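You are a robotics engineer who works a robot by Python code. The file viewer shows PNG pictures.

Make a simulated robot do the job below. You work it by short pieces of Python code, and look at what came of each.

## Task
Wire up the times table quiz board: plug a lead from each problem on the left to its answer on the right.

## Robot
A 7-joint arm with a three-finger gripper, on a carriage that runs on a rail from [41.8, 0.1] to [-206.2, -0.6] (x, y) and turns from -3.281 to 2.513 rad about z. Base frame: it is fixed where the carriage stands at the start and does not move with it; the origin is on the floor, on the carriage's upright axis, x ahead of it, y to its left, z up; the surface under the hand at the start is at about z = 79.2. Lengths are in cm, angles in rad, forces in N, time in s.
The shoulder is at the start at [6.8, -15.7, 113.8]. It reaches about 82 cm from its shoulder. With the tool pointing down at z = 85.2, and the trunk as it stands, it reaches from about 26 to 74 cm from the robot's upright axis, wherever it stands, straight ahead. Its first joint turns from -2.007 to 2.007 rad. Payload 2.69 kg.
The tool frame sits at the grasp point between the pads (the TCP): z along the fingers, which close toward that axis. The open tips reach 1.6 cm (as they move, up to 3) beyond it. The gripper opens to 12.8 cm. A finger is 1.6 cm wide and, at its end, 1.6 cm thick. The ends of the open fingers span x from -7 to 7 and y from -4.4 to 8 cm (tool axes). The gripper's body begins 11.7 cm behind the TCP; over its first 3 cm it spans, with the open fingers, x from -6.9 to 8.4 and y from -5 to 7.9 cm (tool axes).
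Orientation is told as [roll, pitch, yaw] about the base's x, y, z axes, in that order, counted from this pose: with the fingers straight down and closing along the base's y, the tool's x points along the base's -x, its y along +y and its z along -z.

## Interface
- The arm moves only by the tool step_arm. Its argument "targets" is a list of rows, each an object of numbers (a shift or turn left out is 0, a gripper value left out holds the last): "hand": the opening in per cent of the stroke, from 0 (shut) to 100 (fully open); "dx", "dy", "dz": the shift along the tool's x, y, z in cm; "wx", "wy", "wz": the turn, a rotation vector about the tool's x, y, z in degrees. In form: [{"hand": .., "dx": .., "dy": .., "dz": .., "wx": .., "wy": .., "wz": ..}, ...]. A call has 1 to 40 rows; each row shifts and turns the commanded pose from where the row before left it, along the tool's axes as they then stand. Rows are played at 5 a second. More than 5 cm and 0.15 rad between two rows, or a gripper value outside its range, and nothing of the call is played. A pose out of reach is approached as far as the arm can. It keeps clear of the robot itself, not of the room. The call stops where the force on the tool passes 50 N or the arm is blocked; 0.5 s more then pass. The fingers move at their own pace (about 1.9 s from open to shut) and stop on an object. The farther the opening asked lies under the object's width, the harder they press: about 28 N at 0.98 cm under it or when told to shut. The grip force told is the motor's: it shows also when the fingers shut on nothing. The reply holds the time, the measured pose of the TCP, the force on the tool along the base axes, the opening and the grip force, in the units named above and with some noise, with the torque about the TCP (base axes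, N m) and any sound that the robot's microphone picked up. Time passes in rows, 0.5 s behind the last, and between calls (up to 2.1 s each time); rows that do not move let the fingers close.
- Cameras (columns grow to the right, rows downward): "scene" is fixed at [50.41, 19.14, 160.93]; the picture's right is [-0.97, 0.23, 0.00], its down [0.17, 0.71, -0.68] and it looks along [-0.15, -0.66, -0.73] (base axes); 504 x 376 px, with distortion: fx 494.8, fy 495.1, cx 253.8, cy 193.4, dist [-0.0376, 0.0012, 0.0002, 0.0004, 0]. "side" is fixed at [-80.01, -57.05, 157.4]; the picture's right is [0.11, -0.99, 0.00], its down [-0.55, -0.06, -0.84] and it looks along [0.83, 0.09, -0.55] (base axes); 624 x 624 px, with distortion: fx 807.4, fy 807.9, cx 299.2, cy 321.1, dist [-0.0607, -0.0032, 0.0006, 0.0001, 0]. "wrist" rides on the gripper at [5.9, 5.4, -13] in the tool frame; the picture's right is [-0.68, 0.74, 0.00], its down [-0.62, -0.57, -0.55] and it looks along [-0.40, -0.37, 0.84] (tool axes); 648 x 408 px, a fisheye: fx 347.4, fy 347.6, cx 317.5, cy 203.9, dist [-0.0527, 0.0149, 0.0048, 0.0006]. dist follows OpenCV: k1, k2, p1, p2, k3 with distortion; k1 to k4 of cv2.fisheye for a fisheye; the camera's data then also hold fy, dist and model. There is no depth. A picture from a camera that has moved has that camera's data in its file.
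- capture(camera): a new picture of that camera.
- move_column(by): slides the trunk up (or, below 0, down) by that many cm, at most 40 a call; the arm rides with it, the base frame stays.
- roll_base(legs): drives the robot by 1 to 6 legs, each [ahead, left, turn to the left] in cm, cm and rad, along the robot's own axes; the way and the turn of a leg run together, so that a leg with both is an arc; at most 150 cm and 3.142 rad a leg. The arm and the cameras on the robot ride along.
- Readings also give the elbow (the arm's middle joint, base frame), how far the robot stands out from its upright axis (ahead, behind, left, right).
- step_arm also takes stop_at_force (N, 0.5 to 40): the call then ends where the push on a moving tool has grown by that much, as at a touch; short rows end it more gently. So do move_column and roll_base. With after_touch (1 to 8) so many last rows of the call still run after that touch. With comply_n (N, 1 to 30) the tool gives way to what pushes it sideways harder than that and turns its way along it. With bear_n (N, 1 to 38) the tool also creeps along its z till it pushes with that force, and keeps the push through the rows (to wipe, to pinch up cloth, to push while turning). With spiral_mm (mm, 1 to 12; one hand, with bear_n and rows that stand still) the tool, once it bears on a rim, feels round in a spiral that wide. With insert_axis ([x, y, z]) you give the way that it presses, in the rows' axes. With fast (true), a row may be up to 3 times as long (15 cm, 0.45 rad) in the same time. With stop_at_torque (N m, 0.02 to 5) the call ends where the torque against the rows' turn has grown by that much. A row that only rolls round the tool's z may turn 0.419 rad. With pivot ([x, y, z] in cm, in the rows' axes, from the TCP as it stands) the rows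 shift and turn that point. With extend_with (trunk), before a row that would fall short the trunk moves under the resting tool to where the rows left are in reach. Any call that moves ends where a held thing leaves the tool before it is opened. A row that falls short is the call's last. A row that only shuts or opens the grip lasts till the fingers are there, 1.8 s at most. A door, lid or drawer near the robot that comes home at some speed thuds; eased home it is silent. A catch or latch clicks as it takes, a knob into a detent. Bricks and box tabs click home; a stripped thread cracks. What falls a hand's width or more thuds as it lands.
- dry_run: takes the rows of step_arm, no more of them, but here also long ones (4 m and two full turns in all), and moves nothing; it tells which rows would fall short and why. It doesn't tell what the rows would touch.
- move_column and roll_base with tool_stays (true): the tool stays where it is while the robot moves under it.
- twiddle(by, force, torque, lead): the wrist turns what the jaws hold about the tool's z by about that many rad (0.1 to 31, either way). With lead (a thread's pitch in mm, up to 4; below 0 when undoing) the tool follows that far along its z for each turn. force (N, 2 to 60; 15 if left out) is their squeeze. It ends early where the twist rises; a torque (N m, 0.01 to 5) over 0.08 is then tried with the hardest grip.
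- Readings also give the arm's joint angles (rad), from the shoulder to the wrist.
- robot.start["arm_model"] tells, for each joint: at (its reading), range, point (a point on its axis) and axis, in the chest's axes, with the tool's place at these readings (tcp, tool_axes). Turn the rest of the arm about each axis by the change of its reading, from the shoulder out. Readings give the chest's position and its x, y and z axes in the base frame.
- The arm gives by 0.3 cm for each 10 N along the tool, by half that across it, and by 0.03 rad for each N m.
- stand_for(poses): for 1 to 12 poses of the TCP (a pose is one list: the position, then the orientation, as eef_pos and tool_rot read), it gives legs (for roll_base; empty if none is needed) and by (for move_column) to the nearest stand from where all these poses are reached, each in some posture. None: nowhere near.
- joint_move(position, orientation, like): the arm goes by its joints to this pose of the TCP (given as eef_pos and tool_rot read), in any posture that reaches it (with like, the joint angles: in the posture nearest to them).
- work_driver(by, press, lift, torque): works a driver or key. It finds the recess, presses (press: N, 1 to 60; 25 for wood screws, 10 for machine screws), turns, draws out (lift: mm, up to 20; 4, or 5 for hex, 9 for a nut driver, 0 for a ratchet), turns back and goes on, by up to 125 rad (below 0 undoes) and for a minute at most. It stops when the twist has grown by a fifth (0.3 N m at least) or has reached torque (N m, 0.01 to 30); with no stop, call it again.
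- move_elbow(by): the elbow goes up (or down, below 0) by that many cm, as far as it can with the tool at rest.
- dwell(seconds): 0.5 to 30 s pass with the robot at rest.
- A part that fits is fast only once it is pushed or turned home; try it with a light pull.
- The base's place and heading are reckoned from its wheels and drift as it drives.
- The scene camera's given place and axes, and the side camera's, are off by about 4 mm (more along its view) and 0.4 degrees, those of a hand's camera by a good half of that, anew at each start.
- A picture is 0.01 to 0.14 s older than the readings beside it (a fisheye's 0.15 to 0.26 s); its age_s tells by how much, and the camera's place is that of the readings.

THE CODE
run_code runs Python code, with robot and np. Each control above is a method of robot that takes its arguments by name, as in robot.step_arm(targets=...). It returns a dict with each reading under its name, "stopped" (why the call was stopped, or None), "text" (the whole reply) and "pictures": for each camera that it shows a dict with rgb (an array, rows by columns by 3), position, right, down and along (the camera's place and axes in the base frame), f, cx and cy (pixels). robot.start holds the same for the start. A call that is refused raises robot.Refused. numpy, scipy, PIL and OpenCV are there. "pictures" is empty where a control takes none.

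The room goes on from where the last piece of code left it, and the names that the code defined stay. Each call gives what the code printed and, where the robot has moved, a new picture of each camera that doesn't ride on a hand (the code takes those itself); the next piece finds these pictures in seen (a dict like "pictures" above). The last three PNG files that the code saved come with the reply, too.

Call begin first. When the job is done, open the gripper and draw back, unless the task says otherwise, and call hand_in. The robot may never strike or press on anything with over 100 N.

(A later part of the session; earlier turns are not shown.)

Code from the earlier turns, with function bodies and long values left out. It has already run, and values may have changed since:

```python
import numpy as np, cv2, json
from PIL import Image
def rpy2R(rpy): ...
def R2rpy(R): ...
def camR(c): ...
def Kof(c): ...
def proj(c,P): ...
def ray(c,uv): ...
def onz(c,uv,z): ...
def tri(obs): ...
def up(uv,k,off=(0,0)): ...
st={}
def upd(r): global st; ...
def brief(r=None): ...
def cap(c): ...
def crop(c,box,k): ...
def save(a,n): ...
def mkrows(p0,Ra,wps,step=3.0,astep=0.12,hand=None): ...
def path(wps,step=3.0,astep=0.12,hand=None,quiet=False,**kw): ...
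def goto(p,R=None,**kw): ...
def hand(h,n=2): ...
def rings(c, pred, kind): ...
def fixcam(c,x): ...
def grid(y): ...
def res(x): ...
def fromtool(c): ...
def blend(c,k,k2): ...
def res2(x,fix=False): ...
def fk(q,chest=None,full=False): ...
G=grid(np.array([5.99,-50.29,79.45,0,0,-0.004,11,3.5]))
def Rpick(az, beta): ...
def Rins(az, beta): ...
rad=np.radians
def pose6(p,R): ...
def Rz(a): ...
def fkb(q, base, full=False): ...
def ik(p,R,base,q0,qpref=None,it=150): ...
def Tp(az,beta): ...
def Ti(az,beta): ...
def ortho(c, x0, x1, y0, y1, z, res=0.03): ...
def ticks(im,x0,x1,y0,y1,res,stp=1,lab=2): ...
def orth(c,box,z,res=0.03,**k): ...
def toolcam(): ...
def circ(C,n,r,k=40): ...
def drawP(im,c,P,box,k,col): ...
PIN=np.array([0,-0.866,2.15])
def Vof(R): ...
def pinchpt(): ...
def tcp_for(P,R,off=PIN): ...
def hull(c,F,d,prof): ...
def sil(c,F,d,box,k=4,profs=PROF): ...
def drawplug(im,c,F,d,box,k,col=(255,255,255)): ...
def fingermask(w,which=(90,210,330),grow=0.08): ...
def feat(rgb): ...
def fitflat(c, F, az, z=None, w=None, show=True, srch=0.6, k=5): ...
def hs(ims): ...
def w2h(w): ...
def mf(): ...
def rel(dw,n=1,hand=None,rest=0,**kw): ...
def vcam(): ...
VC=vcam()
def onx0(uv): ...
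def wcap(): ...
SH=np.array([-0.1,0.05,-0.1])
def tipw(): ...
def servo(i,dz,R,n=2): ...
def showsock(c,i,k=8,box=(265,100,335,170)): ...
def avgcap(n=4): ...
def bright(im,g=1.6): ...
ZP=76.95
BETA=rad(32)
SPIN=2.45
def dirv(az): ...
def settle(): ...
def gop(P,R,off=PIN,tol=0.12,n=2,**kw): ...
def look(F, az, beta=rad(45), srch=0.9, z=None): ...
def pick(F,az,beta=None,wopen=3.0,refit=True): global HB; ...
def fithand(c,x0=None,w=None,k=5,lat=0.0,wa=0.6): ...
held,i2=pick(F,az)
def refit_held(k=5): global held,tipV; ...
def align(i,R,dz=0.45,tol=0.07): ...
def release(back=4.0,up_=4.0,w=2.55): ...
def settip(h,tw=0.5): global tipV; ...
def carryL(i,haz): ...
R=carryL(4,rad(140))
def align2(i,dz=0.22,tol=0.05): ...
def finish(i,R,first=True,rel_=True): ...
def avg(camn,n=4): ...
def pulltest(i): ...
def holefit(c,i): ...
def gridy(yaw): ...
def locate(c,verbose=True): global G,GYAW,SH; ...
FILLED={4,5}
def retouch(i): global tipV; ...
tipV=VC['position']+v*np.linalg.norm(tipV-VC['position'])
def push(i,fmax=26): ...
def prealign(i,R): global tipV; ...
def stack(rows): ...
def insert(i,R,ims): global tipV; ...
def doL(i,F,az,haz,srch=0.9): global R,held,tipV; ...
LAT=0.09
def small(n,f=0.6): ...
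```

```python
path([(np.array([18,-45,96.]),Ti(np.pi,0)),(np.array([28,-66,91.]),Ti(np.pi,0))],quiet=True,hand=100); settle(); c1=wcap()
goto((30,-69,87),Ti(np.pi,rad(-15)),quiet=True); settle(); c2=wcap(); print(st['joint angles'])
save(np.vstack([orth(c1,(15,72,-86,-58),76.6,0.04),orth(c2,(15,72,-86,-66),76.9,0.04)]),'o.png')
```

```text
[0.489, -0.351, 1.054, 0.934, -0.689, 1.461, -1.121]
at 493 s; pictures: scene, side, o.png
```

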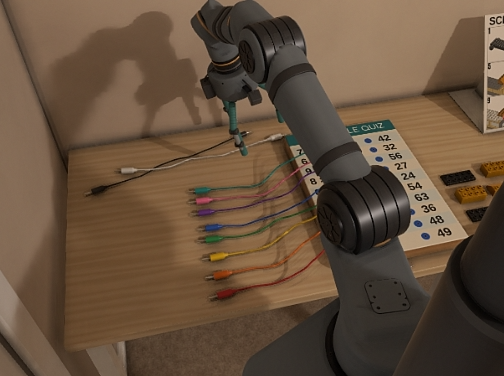

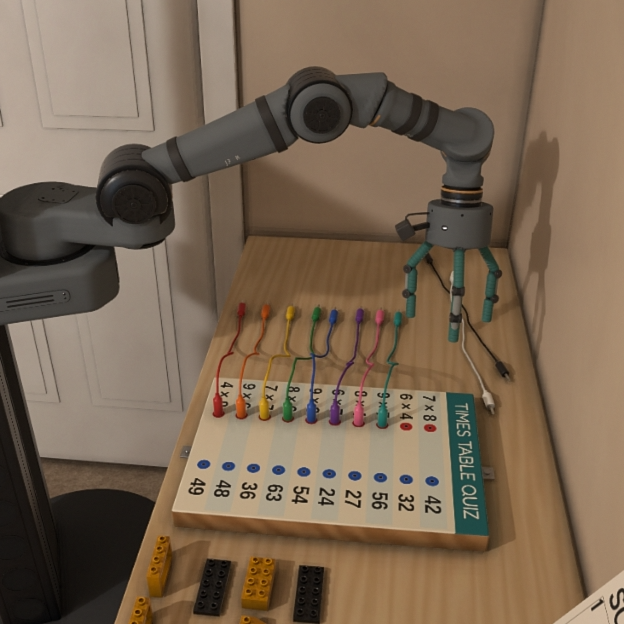

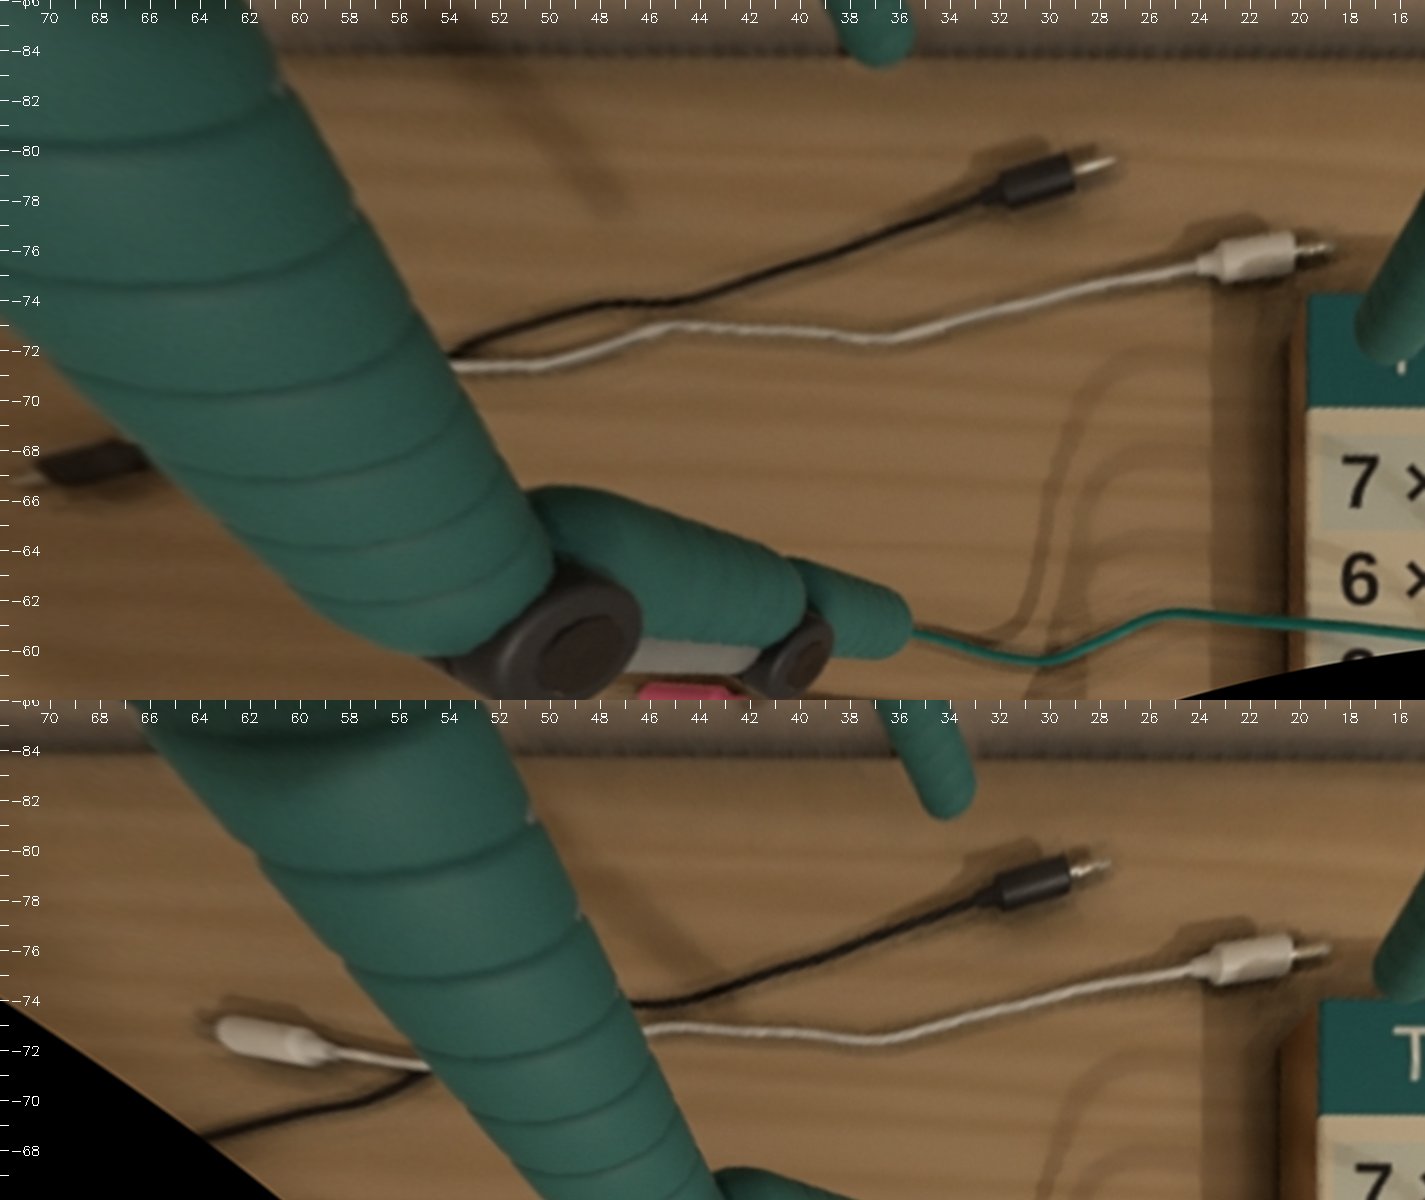

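```python
Fw,azw,sc,im1=fitflat(c2,(20.35,-75.9,ZP),rad(189),w=12.8); print(Fw,np.degrees(azw),sc)
Fb,azb,sc,im2=fitflat(c2,(29.3,-79.1,ZP),rad(197),w=12.8); print(Fb,np.degrees(azb),sc)
qn=np.array(st['joint angles'])
for base in [(24.5,-1.19,101),(32,-1.19,101),(38,-1.19,101),(32,-1.5,101),(38,-1.5,101),(38,-1.5,105)]:
    print(base)
    for name,F,az in (('white',Fw,azw),('black',Fb,azb)):
        R=Tp(az,BETA); q,e,ea,pts=ik(tcp_for(F-dirv(az)*SPIN+[0,0,0.2],R),R,base,[0,0,1.3,1.0,-1.4,1.5,-0.6],np.array([base[1]+1.45,0,0,0,0,0,0])); print('  ',name,q,'%.2f %.3f'%(e,ea),'elbow',pts[3],'wr',pts[5])
    for hz in (90,110,130,150):
        R=Ti(rad(hz),BETA); q,e,ea,pts=ik(tcp_for(G[0]+[0,0,2.3],R,tipV),R,base,[0.6,0,0.8,1.3,0.4,1.0,-1.8],np.array([base[1]+1.9,0,0,0,0,0,0])); print('   ins',hz,q,'%.2f %.3f'%(e,ea))
save(hs([im1,im2]),'o.png')
```

```text
[ 20.57 -75.77  76.95] 187.71734985625733 0.3047389479752671
[ 29.28 -78.96  76.95] 194.96152636229832 0.20646749053429347
(24.5, -1.19, 101)
   white [ 0.2  -0.17  1.52  0.4  -1.58  1.88 -1.24] 2.04 0.012 elbow [ 39.35 -48.15  98.81] wr [ 47.2  -69.86  94.06]
   black [ 0.07 -0.14  1.52  0.39 -1.59  1.84 -1.24] 4.33 0.023 elbow [ 43.99 -46.55  98.82] wr [ 53.98 -67.4   94.27]
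   ins 90 [ 0.72  0.    0.33  2.12  0.78  0.27 -0.67] 0.00 0.000
   ins 110 [ 0.79  0.05  0.42  1.97  0.73  0.6  -1.17] 0.00 0.000
   ins 130 [ 0.83  0.08  0.56  1.7   0.49  0.96 -1.46] 0.00 0.000
   ins 150 [ 0.84  0.09  0.75  1.33  0.23  1.37 -1.74] 0.00 0.000
(32, -1.19, 101)
   white [ 0.18  0.    1.59  0.27 -1.57  1.78 -1.32] 0.09 0.003 elbow [ 43.15 -49.04  97.08] wr [ 47.84 -71.91  93.88]
   black [ 0.18 -0.15  1.51  0.43 -1.56  1.73 -1.22] 2.02 0.011 elbow [ 47.27 -48.08  99.23] wr [ 55.19 -69.67  94.06]
   ins 90 [ 0.81  0.07  0.41  1.97  0.71  0.42 -0.8 ] 0.00 0.000
   ins 110 [ 0.87  0.11  0.52  1.77  0.59  0.76 -1.22] 0.00 0.000
   ins 130 [ 0.9   0.14  0.69  1.45  0.36  1.15 -1.52] 0.00 0.000
   ins 150 [ 0.9   0.14  0.94  0.95  0.07  1.64 -1.83] 0.00 0.000
(38, -1.19, 101)
   white [ 0.26  0.    1.43  0.62 -1.53  1.56 -1.1 ] 0.00 0.000 elbow [ 45.35 -49.91 101.47] wr [ 47.88 -72.07  93.86]
   black [ 0.15  0.    1.58  0.27 -1.54  1.67 -1.32] 0.20 0.006 elbow [ 50.43 -48.75  97.09] wr [ 55.8  -71.48  93.9 ]
   ins 90 [ 0.88  0.12  0.5   1.81  0.61  0.54 -0.85] 0.00 0.000
   ins 110 [ 0.93  0.16  0.63  1.57  0.47  0.91 -1.25] 0.00 0.000
   ins 130 [ 0.95  0.18  0.83  1.17  0.23  1.35 -1.56] 0.00 0.000
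   ins 150 [ 1.04  0.05  1.23  0.32 -0.15  2.07 -1.89] 0.35 0.007
(32, -1.5, 101)
   white [-0.16  0.    1.59  0.27 -1.58  1.81 -1.32] 0.08 0.003 elbow [ 42.53 -49.19  97.08] wr [ 47.85 -71.93  93.88]
   black [-0.13 -0.18  1.5   0.44 -1.56  1.76 -1.21] 2.25 0.013 elbow [ 46.42 -48.15  99.41] wr [ 55.04 -69.43  94.09]
   ins 90 [ 0.48  0.06  0.38  2.03  0.75  0.38 -0.8 ] 0.00 0.000
   ins 110 [ 0.55  0.1   0.49  1.84  0.63  0.72 -1.22] 0.00 0.000
   ins 130 [ 0.58  0.13  0.64  1.54  0.4   1.1  -1.52] 0.00 0.000
   ins 150 [ 0.58  0.13  0.87  1.1   0.12  1.55 -1.81] 0.00 0.000
(38, -1.5, 101)
   white [-0.06 -0.01  1.42  0.65 -1.53  1.58 -1.08] 0.00 0.000 elbow [ 44.69 -50.17 101.94] wr [ 47.88 -72.07  93.86]
   black [-0.19  0.    1.58  0.27 -1.55  1.7  -1.32] 0.22 0.007 elbow [ 49.8  -48.88  97.09] wr [ 55.79 -71.45  93.91]
   ins 90 [ 0.56  0.11  0.46  1.88  0.66  0.5  -0.86] 0.00 0.000
   ins 110 [ 0.61  0.15  0.59  1.66  0.52  0.86 -1.25] 0.00 0.000
   ins 130 [ 0.63  0.17  0.77  1.29  0.28  1.28 -1.56] 0.00 0.000
   ins 150 [ 0.62  0.17  1.1   0.61 -0.06  1.89 -1.89] 0.00 0.000
(38, -1.5, 105)
   white [-0.06 -0.01  1.58  0.46 -1.53  1.59 -1.11] 0.00 0.000 elbow [ 44.66 -49.95 101.31] wr [ 47.88 -72.07  93.86]
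   black [-0.08 -0.14  1.58  0.46 -1.53  1.61 -1.11] 1.17 0.010 elbow [ 49.09 -48.99 101.32] wr [ 55.52 -70.48  94.09]
   ins 90 [ 0.56  0.11  0.55  1.93  0.95  0.4  -1.12] 0.00 0.000
   ins 110 [ 0.61  0.15  0.66  1.7   0.66  0.75 -1.37] 0.00 0.000
   ins 130 [ 0.63  0.17  0.83  1.34  0.36  1.16 -1.6 ] 0.00 0.000
   ins 150 [ 0.62  0.17  1.12  0.74  0.02  1.72 -1.89] 0.00 0.000
at 493 s; pictures: o.png
```

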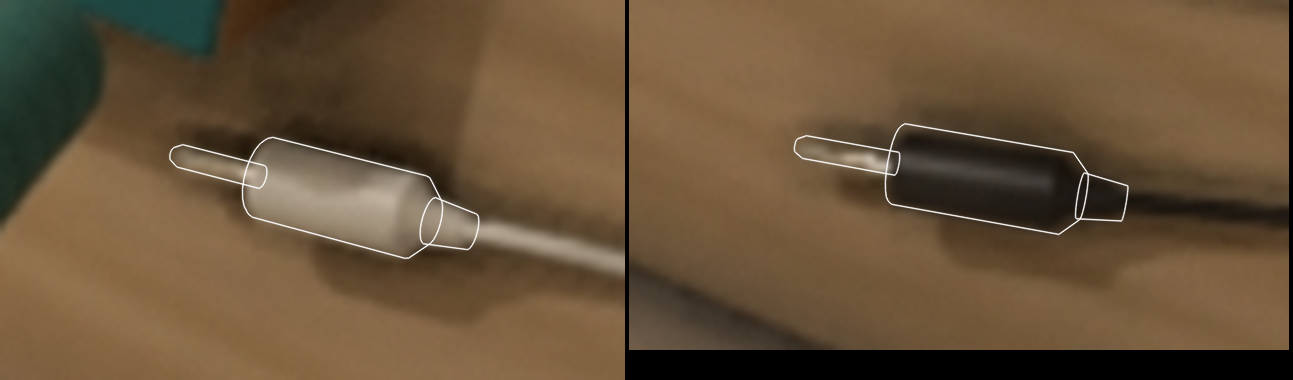

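```python
def basex(x,stays=True):
    x0,y0,h=st['robot x, y, heading']; d=x-x0
    r=upd(robot.roll_base(legs=[[d*np.cos(h),-d*np.sin(h),0]],tool_stays=stays)); 
    if r['stopped']: brief()
    print('base',st['robot x, y, heading'],'q',st['joint angles'])
def trunk(z):
    r=upd(robot.move_column(by=z-st['chest position'][2],tool_stays=True))
    if r['stopped']: brief()
goto((30,-66,87),Tp(rad(190),rad(60)),quiet=True,hand=55)
basex(40.5); trunk(100.5); print(st['chest position'],st['joint angles'])
F,az,im,c=look(Fw,azw+rad(4),srch=0.9); print(st['joint angles']); save(hs([im,c['rgb']]),'o.png')
```

```text
base [40.3, 0.6, -1.187] q [0.784, -0.56, 0.901, 1.395, -0.963, 1.122, -0.946]
[40.46, 0.13, 100.42] [0.735, -0.497, 0.738, 1.33, -0.962, 1.337, -1.183]
look [ 20.73 -75.7   76.95] az 187.9 sc 0.30
[0.613, -0.353, 1.068, 1.023, -1.265, 1.372, -1.105]
at 501 s; pictures: scene, side, o.png
```

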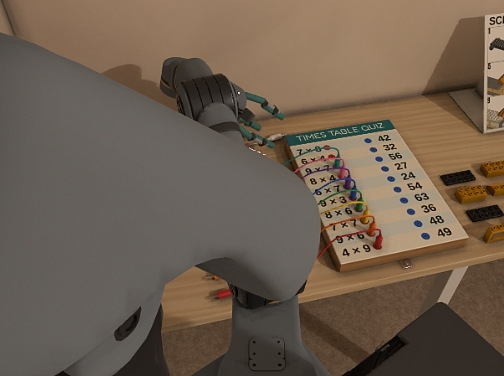

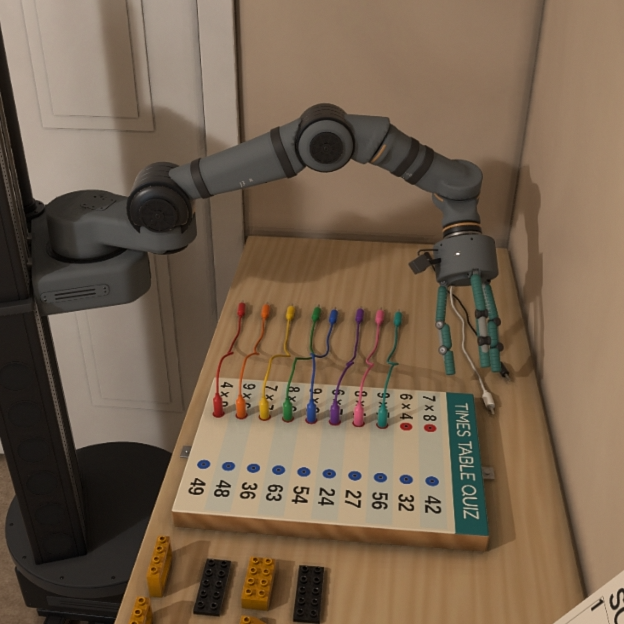

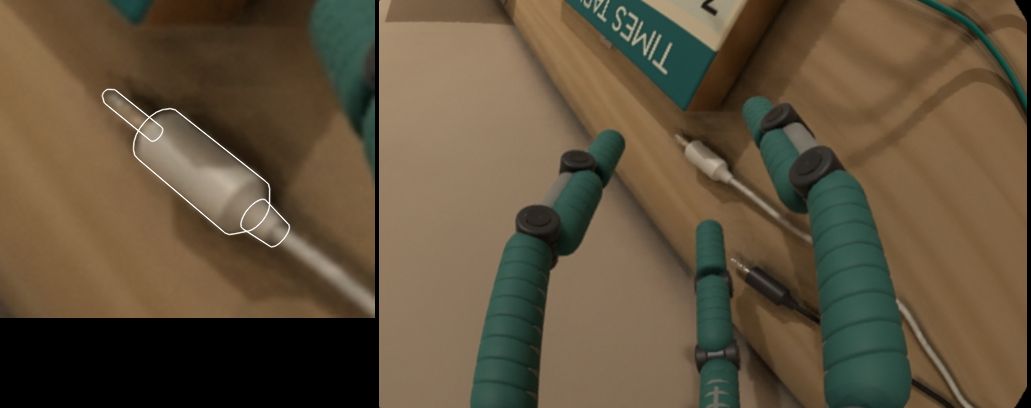

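```python
held,ims=pick(F,az+rad(2)); print(st['joint angles']); save(hs(ims),'o.png')
```

```text
t 504.9 p [24.13, -75.2, 79.47] rot [-0.678, 0.829, -0.657] F [-0.5, -0.1, 0.0] M [-0.04, 0.0, -0.03] w 3.02 ff 0.1 stop None ["joints allow a turn about the tool's z of: [4.363, -1.92]"]
   err 0.41 cm 0.005 rad q [0.496, -0.243, 1.342, 0.787, -1.538, 1.494, -1.012]
refit [ 0.27 -0.06  0.  ] -1.4 along -0.25
touch [ 23.4  -75.29  77.25] [-0.57 -0.24  3.03]
w 1.77 27.9 [-0.31 -0.02  0.93]
held w 1.77 s 2.71 off -0.27 ang 33.4
[0.49, -0.244, 1.314, 0.806, -1.531, 1.501, -1.019]
at 514 s; pictures: scene, side, o.png
```

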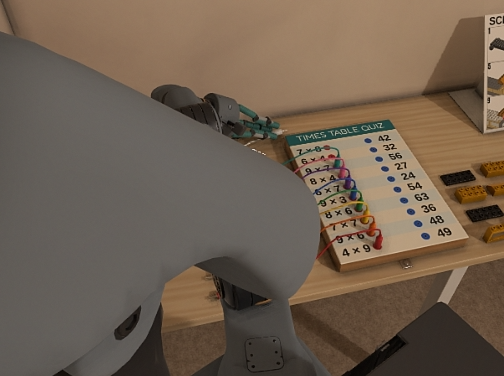

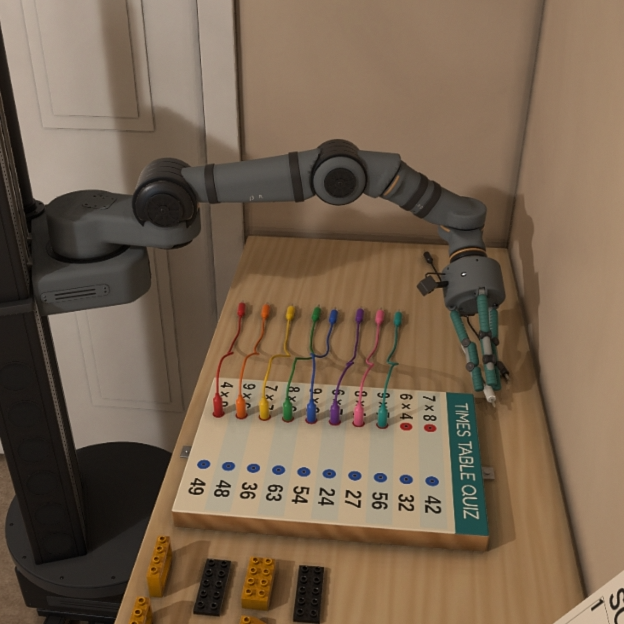

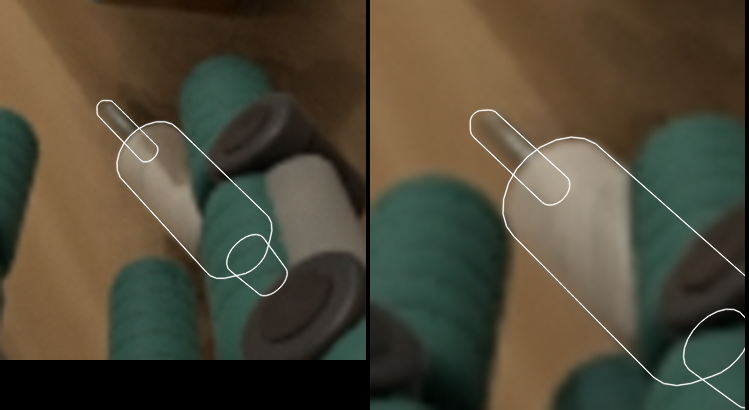

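```python
P=pinchpt(); Ra=st['R']; Rm=Ti(rad(170),0)
path([(tcp_for([P[0],P[1],84],Ra),Ra),(tcp_for([20,-67,86.5],Rm),Rm)],step=2,astep=0.1,quiet=True)
trunk(105); basex(24.5)
c=wcap(); locate(c); locate(c)
b_=settip(held); R=Ti(rad(155),b_)
goto(tcp_for(G[1]+SH+[1,0,2.3],R,tipV),R,step=2,astep=0.1,quiet=True); settle()
h2,im,c=refit_held(5); locate(c); im2=crop(c,(270,108,345,190),5); drawplug(im2,VC,held[0],held[1],(270,108,345,190),5); save(hs([im,im2,c['rgb']]),'o.png')
```

```text
base [24.54, 0.31, -1.186] q [1.119, -0.789, 1.185, 0.133, -0.838, 2.3, -1.663]
rings [0, 1, 10, 11] shift [ 0.14  0.2  -0.05] yaw -0.0022 rms 0.08
rings [0, 1, 10, 11] shift [ 0.14  0.2  -0.05] yaw -0.0024 rms 0.06
held w 1.77 s 2.65 off -0.21 ang 33.7 tip [0.   1.43 5.96]
rings [1, 10, 11, 12, 13] shift [ 0.06  0.14 -0.13] yaw -0.0017 rms 0.10
at 524 s; pictures: scene, side, o.png
```

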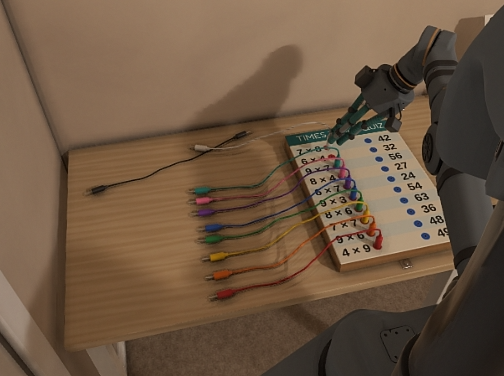

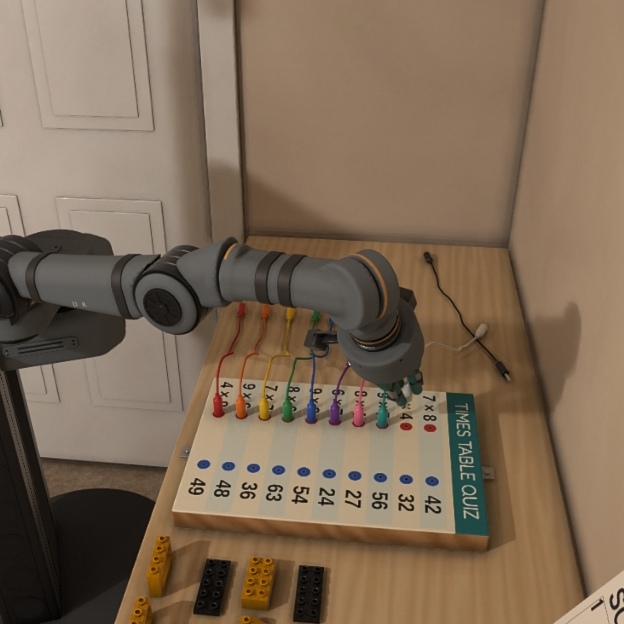

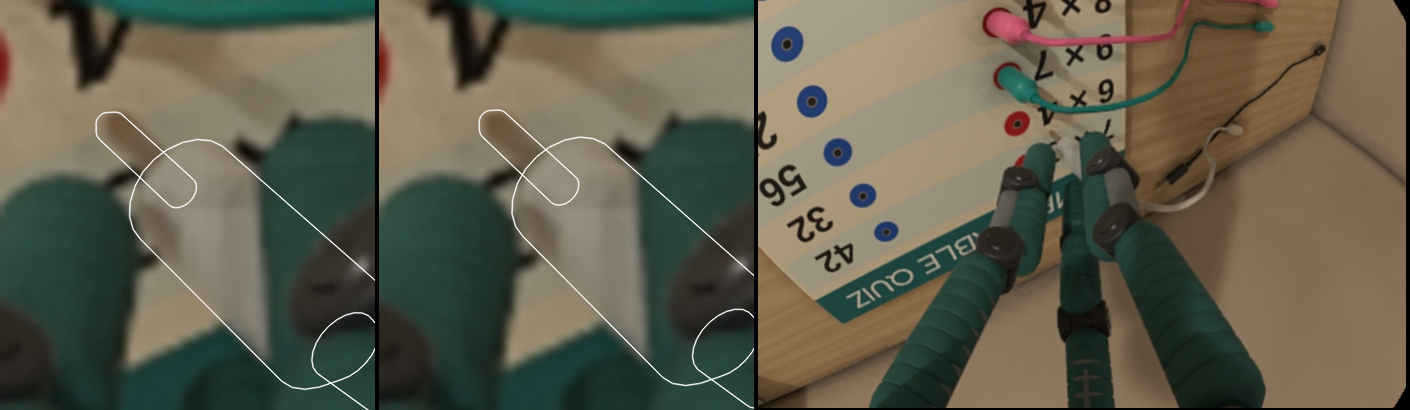

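```python
print(st['joint angles'],st['elbow']); r=upd(robot.move_elbow(by=15)); brief(); print(st['joint angles'],st['elbow'])
goto(tcp_for(G[1]+SH+[1,0,2.3],R,tipV),R,quiet=True); settle()
if st['joint angles'][3]>0.7: insert(1,R,[])
```

```text
[1.951, -1.283, 1.269, 0.225, -0.033, 1.883, -1.478] [3.21, -32.68, 105.95]
t 526.7 p [10.75, -61.37, 87.51] rot [0.309, -0.491, -1.036] F [0.5, 0.3, -0.2] M [0.01, 0.07, 0.0] w 1.77 ff 27.6 stop None []
[1.18, -0.34, 0.696, 1.426, 0.274, 1.321, -1.754] [6.51, -35.25, 120.26]
held w 1.77 s 1.77 off -0.28 ang 31.6 tip [0.   0.76 5.34]
tip estimates differ
at 528 s; pictures: scene, side, o.png
```

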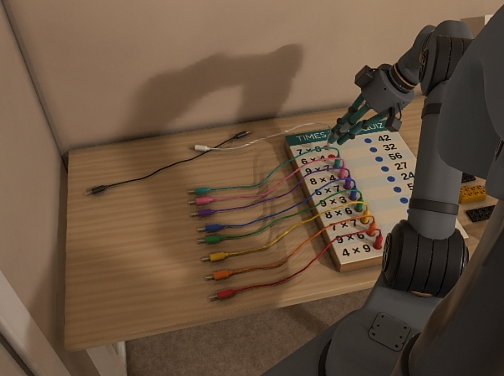

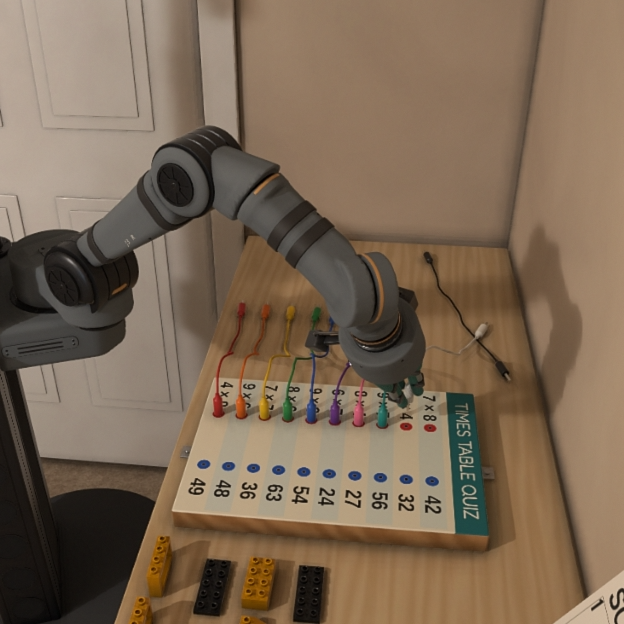

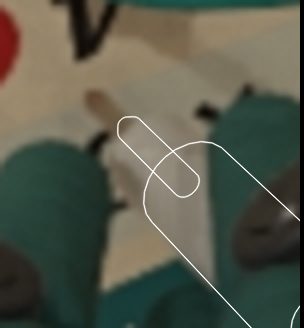

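```python
def insert2(i,R,tip,ims=[]):
    global tipV
    tipV=np.array(tip); v=tipV-VC['position']; tipV=tipV+v*LAT/v[0]
    im2=prealign(i,R)
    ok,i3=finish(i,R); save(stack([ims,[im2]+i3[-2:]]),'o.png')
    if ok: FILLED.add(i)
    return ok
insert2(1,R,(held[0]+1.74*held[1]+h2[0]+1.74*h2[1])/2)
```

```text
rings [1, 10, 11, 12, 13] shift [-0.04  0.12 -0.05] yaw 0.0004 rms 0.12
hole [ 0.03 -0.04] 23
aligned 1 [-0.03 -0.04  0.56]
entry [-0.05  0.   -0.06]
-0.33:0 -0.21:-0 -0.11:-0 0.06:-0 0.29:0 0.34:0 0.50:2 0.57:3 0.89:3 1.08:3 1.19:5 1.25:8 1.36:11 1.71:8 1.76:10 1.78:13 1.75:15 1.74:17 1.78:20 | end [ 0.02 -0.03 -1.78] [-0.86 -0.17 20.08] w 1.77
pull [ 0.37  1.9  -2.44] depth 1.77
OK
at 555 s; pictures: scene, side, o.png
```

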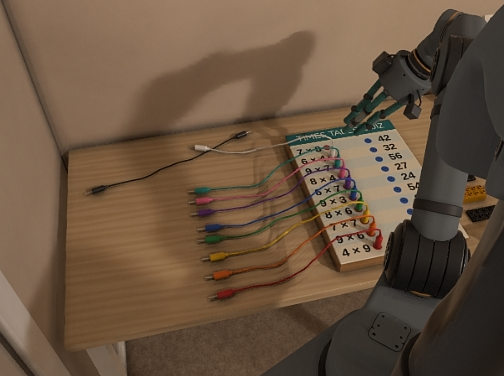

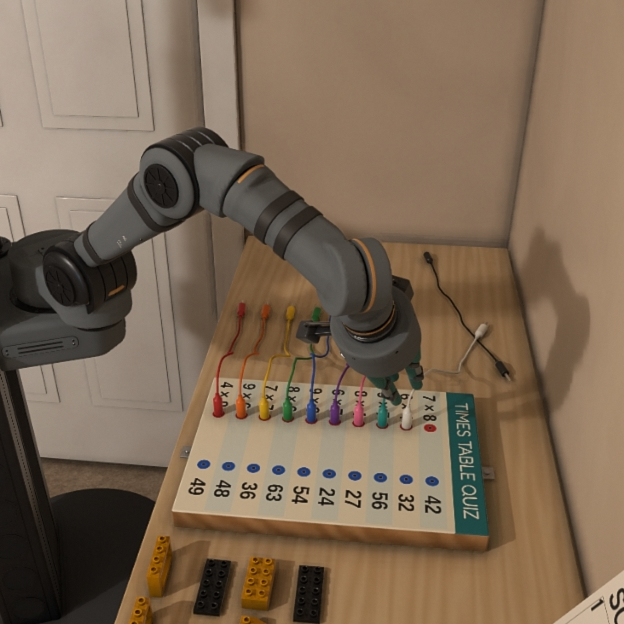

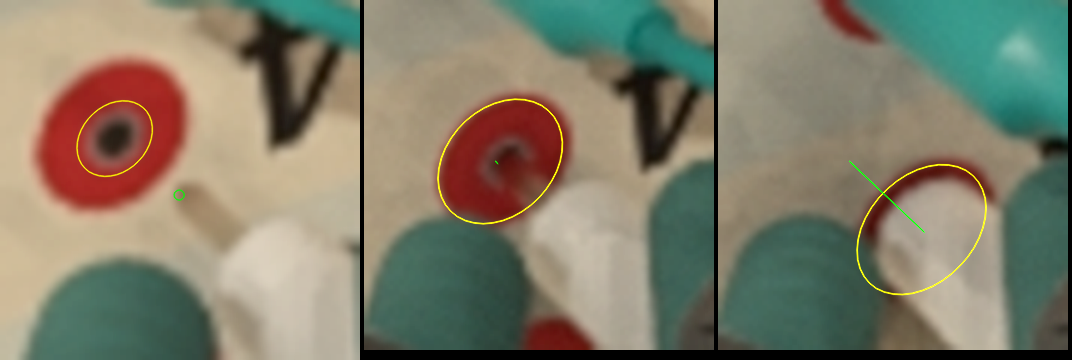

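```python
def elbowfix():
    # keep the shoulder joint near the middle
    q=st['joint angles']
    if abs(q[1])>0.55:
        upd(robot.move_elbow(by=10)); print('elbow ->',st['joint angles'])
print(tri([(seen['scene'],(201,148)),(seen['side'],(482,330))]))
RA=Rpick(rad(-20),rad(50))
path([(np.array([18,-65,94.]),Ti(rad(130),0)),(np.array([36,-72.5,84.]),RA)],quiet=True,hand=50); settle(); print(st['joint angles'])
c=wcap(); save(orth(c,(22,60,-86,-56),76.9,0.035),'o.png')
```

```text
(array([ 42.31, -76.07,  76.62]), [1.35317594367902, 1.9288929772920356])
[0.693, -0.243, 0.904, 1.264, 0.56, 1.107, -0.531]
at 559 s; pictures: scene, side, o.png
```

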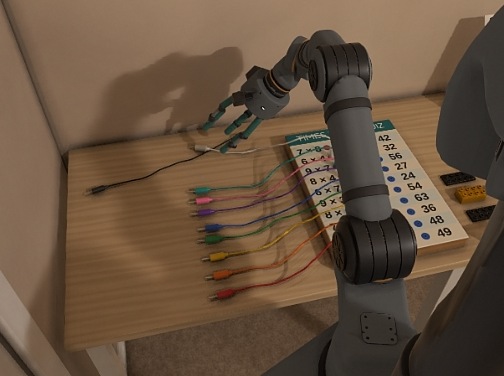

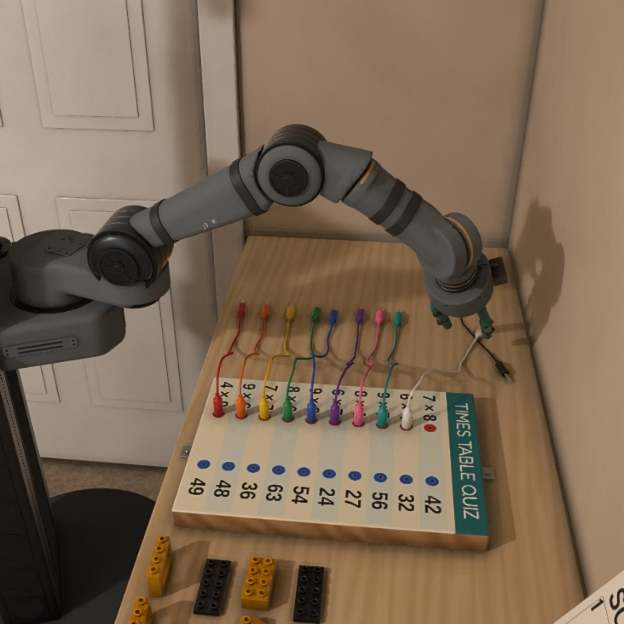

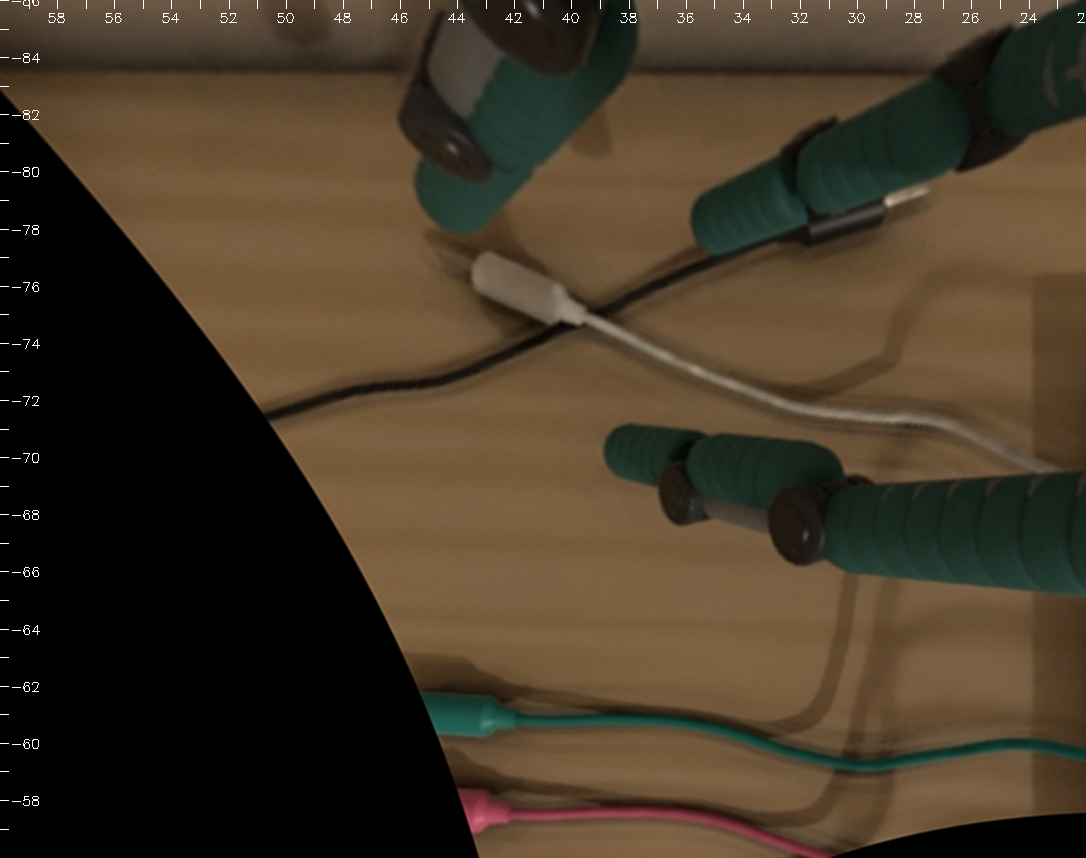

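```python
F,az,sc,im=fitflat(c,(43.2,-76.5,ZP),rad(-24),k=3); print(F,np.degrees(az),sc); ims=[im]
def tcpA(P,R): return np.array(P,float)-R@PIN
def pinA(): return st['p']+st['R']@PIN
RA=Rpick(az,rad(45)); P=F-dirv(az)*1.3
hand(w2h(2.7),3)
goto(tcpA(P+[0,0,2.5],RA),RA,quiet=True); goto(tcpA(P+[0,0,0.7],RA),RA,quiet=True,step=0.6,stop_at_force=6); goto(tcpA(P+[0,0,0.5],RA),RA,quiet=True); settle()
ims.append(crop(wcap(),(240,90,400,250),2.5))
hand(w2h(2.35),3)
for i in range(8):
    rel((0,0,-0.1),rest=3)
    if mf()[2]>2.5: break
print(pinA(),mf()); hand(0,4); print(st['gripper_width'])
rel((0,0,2.5),n=3,rest=1); ims.append(crop(wcap(),(240,90,400,250),2.5)); brief()
if 1.65<st['gripper_width']<1.9:
    RB=Rpick(0,rad(45)); Pn=np.array([45.2,-65.3,77.2])
    path([(tcpA(Pn+[-0.5,0,2.5],RB),RB)],step=1.5,astep=0.08,quiet=True,stop_at_force=4); brief(); print(pinA())
    goto(tcpA(Pn+[0,0,0.15],RB),RB,quiet=True,step=0.5,stop_at_force=4); print(pinA(),st['wrist_force'])
    hand(w2h(2.9),3); rel((-1,0,5),n=3); settle(); c=wcap(); save(orth(c,(22,60,-86,-56),76.9,0.05),'w.png')
save(hs(ims),'o.png')
```

```text
[ 43.14 -76.5   76.95] -24.44579686174928 0.2602340508974102
[ 41.98 -75.98  77.21] [1.17 0.85 4.68]
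1.71
t 574.4 p [41.21, -75.56, 81.59] rot [0.782, 0.005, -2.005] F [0.1, 0.2, -0.5] M [0.01, 0.0, -0.03] w 1.71 ff 28.1 stop None ["joints allow a turn about the tool's z of: [3.491, -2.793]"]
t 579.3 p [43.78, -65.14, 81.85] rot [0.786, -0.005, -1.569] F [0.0, -0.1, -0.5] M [0.0, 0.03, 0.0] w 1.71 ff 27.7 stop None ["joints allow a turn about the tool's z of: [4.014, -2.443]"]
[ 44.69 -65.15  79.72]
[ 45.13 -65.54  77.28] [0.8, -0.2, 0.9]
at 583 s; pictures: scene, side, w.png, o.png
```

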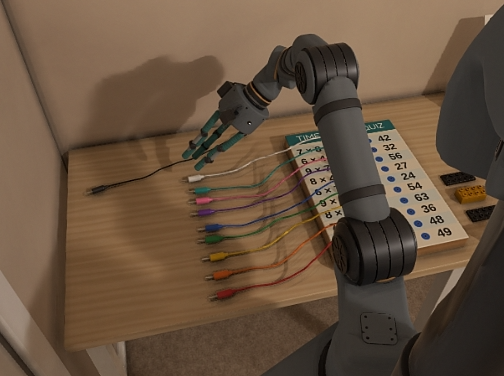

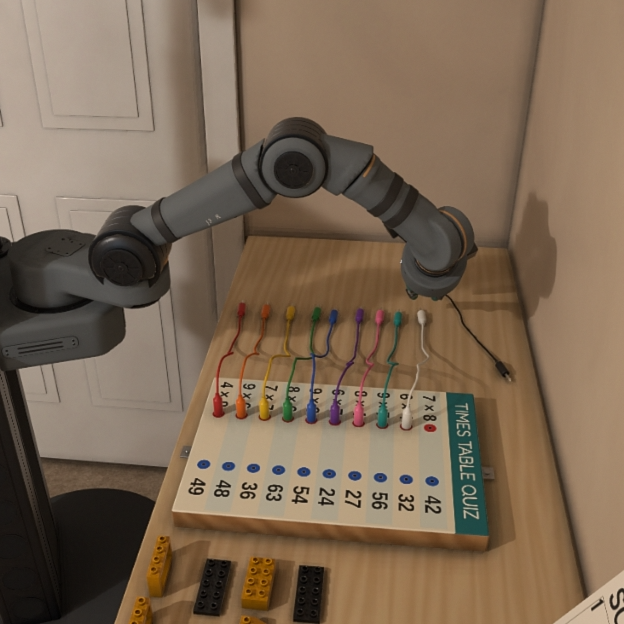

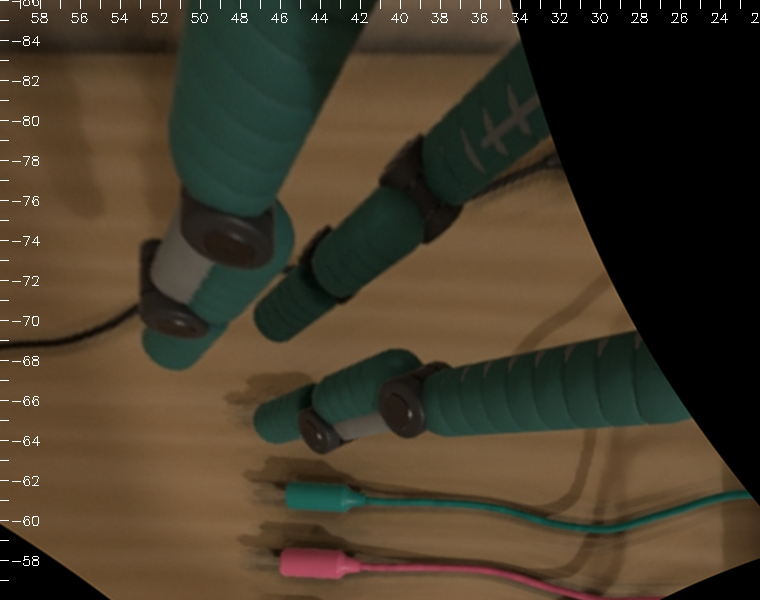

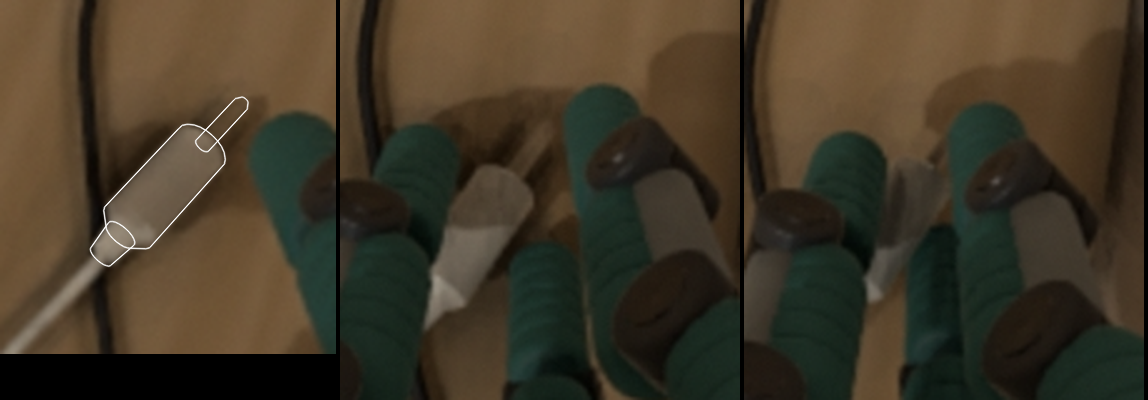

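```python
path([(np.array([38,-64,90.]),Ti(rad(150),0)),(np.array([34,-66,87.]),Tp(rad(195),rad(65)))],quiet=True,hand=55); print(st['joint angles'])
basex(41.3); trunk(99.5); print(st['joint angles']); r=upd(robot.move_elbow(by=5)); print(st['joint angles'])
F,az,im,c=look(Fb+[0.15,0,0],rad(203),srch=0.9); print(st['joint angles']); save(hs([im,c['rgb']]),'o.png')
R=Tp(az+rad(4),BETA); rr=robot.dry_run(targets=mkrows(st['p'],st['R'],[(tcp_for(F-dirv(az)*SPIN+[0,0,2.4],R),R),(tcp_for(F-dirv(az)*SPIN+[0,0,0],R),R)])); print(rr['text'])
```

```text
[0.396, -0.433, 0.784, 1.197, -0.887, 1.503, -1.169]
base [41.09, 0.4, -1.185] q [0.686, -0.447, 0.677, 1.401, -0.843, 1.255, -1.267]
[0.675, -0.435, 0.663, 1.389, -0.845, 1.281, -1.293]
[0.532, -0.241, 0.634, 1.436, -0.834, 1.236, -1.314]
look [ 29.37 -78.99  76.95] az 197.0 sc 0.21
[0.407, -0.213, 0.981, 1.159, -1.271, 1.23, -1.082]
every row is in reach
at 594 s; pictures: scene, side, o.png
```

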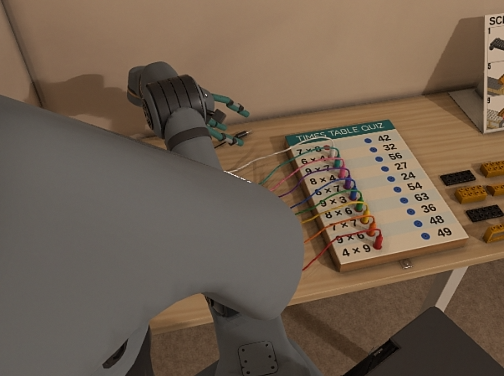

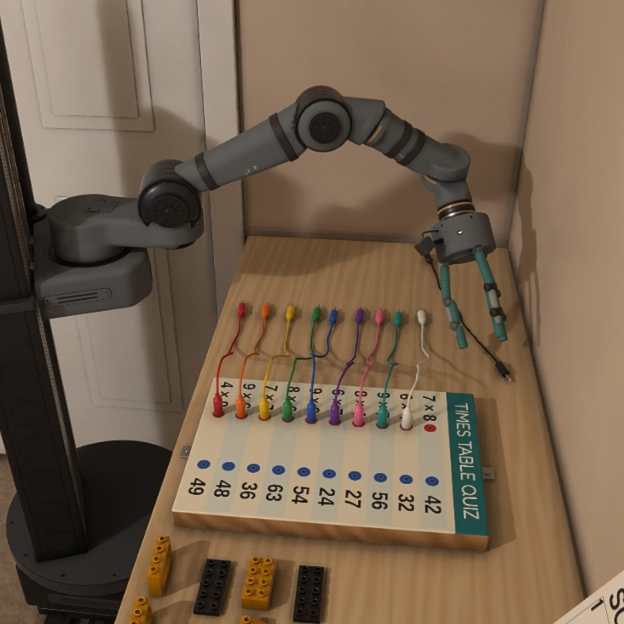

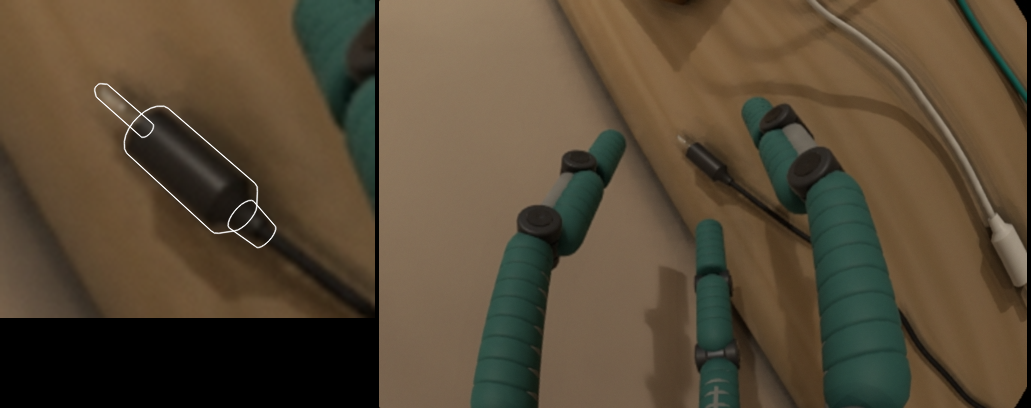

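```python
held,ims=pick(F,az+rad(2)); print(st['joint angles'])
if held is not None and 1.65<st['gripper_width']<1.9 and 2.1<held[2][0]<2.85:
    P=pinchpt(); Ra=st['R']; Rm=Ti(rad(165),0)
    path([(tcp_for([P[0],P[1]+1,83],Ra),Ra),(tcp_for([24,-69,86],Rm),Rm)],step=2,astep=0.1,quiet=True)
    trunk(104); basex(30); upd(robot.move_elbow(by=10)); basex(18); upd(robot.move_elbow(by=10)); print(st['joint angles'])
    c=wcap(); locate(c); locate(c)
    b_=settip(held); R=Ti(rad(155),b_)
    goto(tcp_for(G[0]+SH+[1,0,2.3],R,tipV),R,step=2,astep=0.1,quiet=True); settle()
    h2,im,c=refit_held(5); locate(c); ims.append(im); print(st['joint angles'])
save(hs(ims),'o.png')
```

```text
refit [0.32 0.22 0.  ] -0.4 along -0.38
touch [ 32.01 -78.05  77.14] [-0.24 -0.33  4.32]
w 1.77 27.7 [-0.45  1.37  3.39]
held w 1.77 s 2.42 off -0.15 ang 33.3
[0.304, -0.134, 1.272, 0.857, -1.536, 1.419, -1.005]
t 611.5 p [24.48, -69.54, 87.85] rot [-0.094, 0.092, -0.721] F [-0.2, -0.7, -0.5] M [0.02, -0.03, 0.01] w 1.77 ff 27.7 stop None ['out of reach, approached as far as the arm can: row 14 (row 14: the arm is stretched; short by 0.4 cm and 0.052 rad)', "joints allow a turn about the tool's z of: [4.887, -1.222]"]
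   err 1.55 cm 0.148 rad q [0.52, 0.134, 1.126, 0.291, -0.82, 2.066, -1.834]
base [30.41, 0.05, -1.181] q [-0.094, 0.707, 1.23, 0.236, -0.789, 2.004, -1.752]
base [17.79, -0.04, -1.183] q [0.182, 0.101, 0.929, 0.885, -0.606, 1.588, -1.189]
[0.182, 0.103, 0.929, 0.885, -0.606, 1.588, -1.189]
rings [0, 10, 11] shift [ 0.04  0.13 -0.06] yaw -0.0023 rms 0.09
rings [0, 10, 11] shift [ 0.05  0.13 -0.06] yaw -0.0028 rms 0.07
held w 1.77 s 2.44 off -0.31 ang 34.5 tip [0.   1.29 5.81]
rings [0, 10, 11, 12] shift [-0.12  0.15 -0.01] yaw 0.0024 rms 0.15
[0.51, 0.389, 0.763, 1.449, 0.305, 1.272, -1.836]
at 624 s; pictures: scene, side, o.png
```

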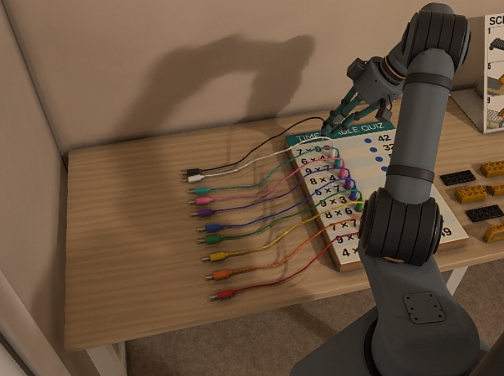

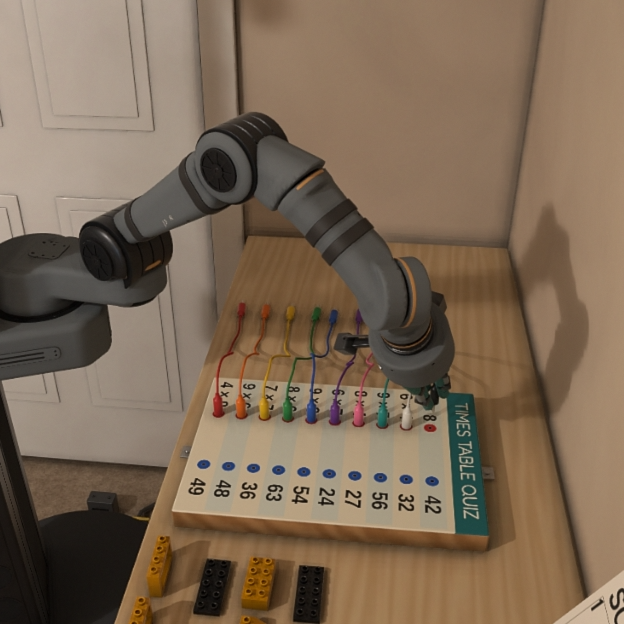

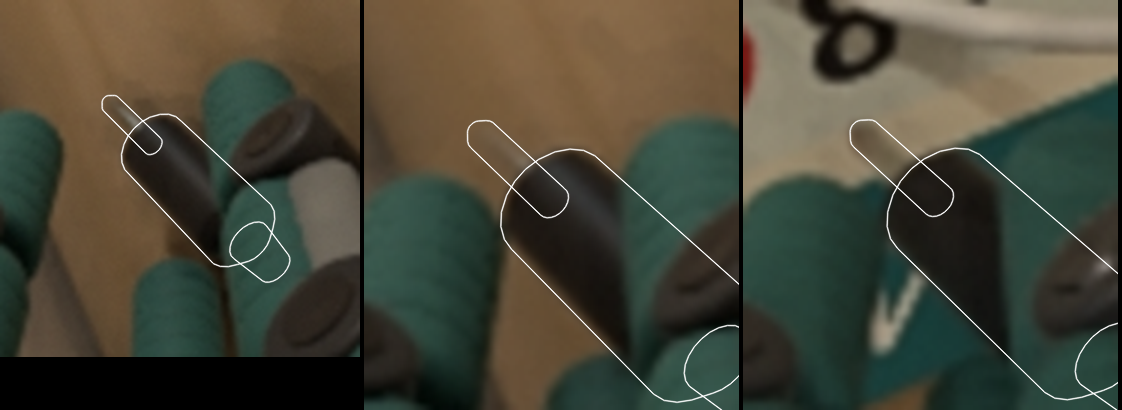

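```python
if insert2(0,R,(held[0]+1.74*held[1]+h2[0]+1.74*h2[1])/2):
    small('o1.png')
    upd(robot.move_column(by=4)); 
    path([(np.array([15,-56,98.]),Ti(rad(120),0)),(np.array([30,-52,96.]),Ti(rad(40),0)),(np.array([36,-52,93.]),Tp(0,rad(70)))],quiet=True,hand=100); settle(); print(st['joint angles'])
    c1=wcap(); save(orth(c1,(8,54,-74,-28),76.9,0.045),'o.png')
```

```text
rings [0, 10, 11, 12] shift [-0.03  0.14 -0.14] yaw 0.0008 rms 0.06
hole [ 0.02 -0.04] 23
aligned 2 [-0.   -0.03  0.53]
entry [ 0.03  0.06 -0.07]
-0.37:-0 -0.24:-0 -0.14:-0 0.07:0 0.24:-0 0.34:1 0.44:3 0.51:4 0.96:2 1.06:5 1.17:9 1.24:11 1.61:8 1.66:10 1.67:14 1.65:17 1.66:20 | end [ 0.03  0.01 -1.66] [-1.07 -1.79 20.41] w 1.77
pull [-0.05 -3.34 -2.71] depth 1.65
OK
[-0.356, 0.866, 0.44, 1.845, 0.124, 1.114, 1.408]
at 658 s; pictures: scene, side, o1.png, o.png
```

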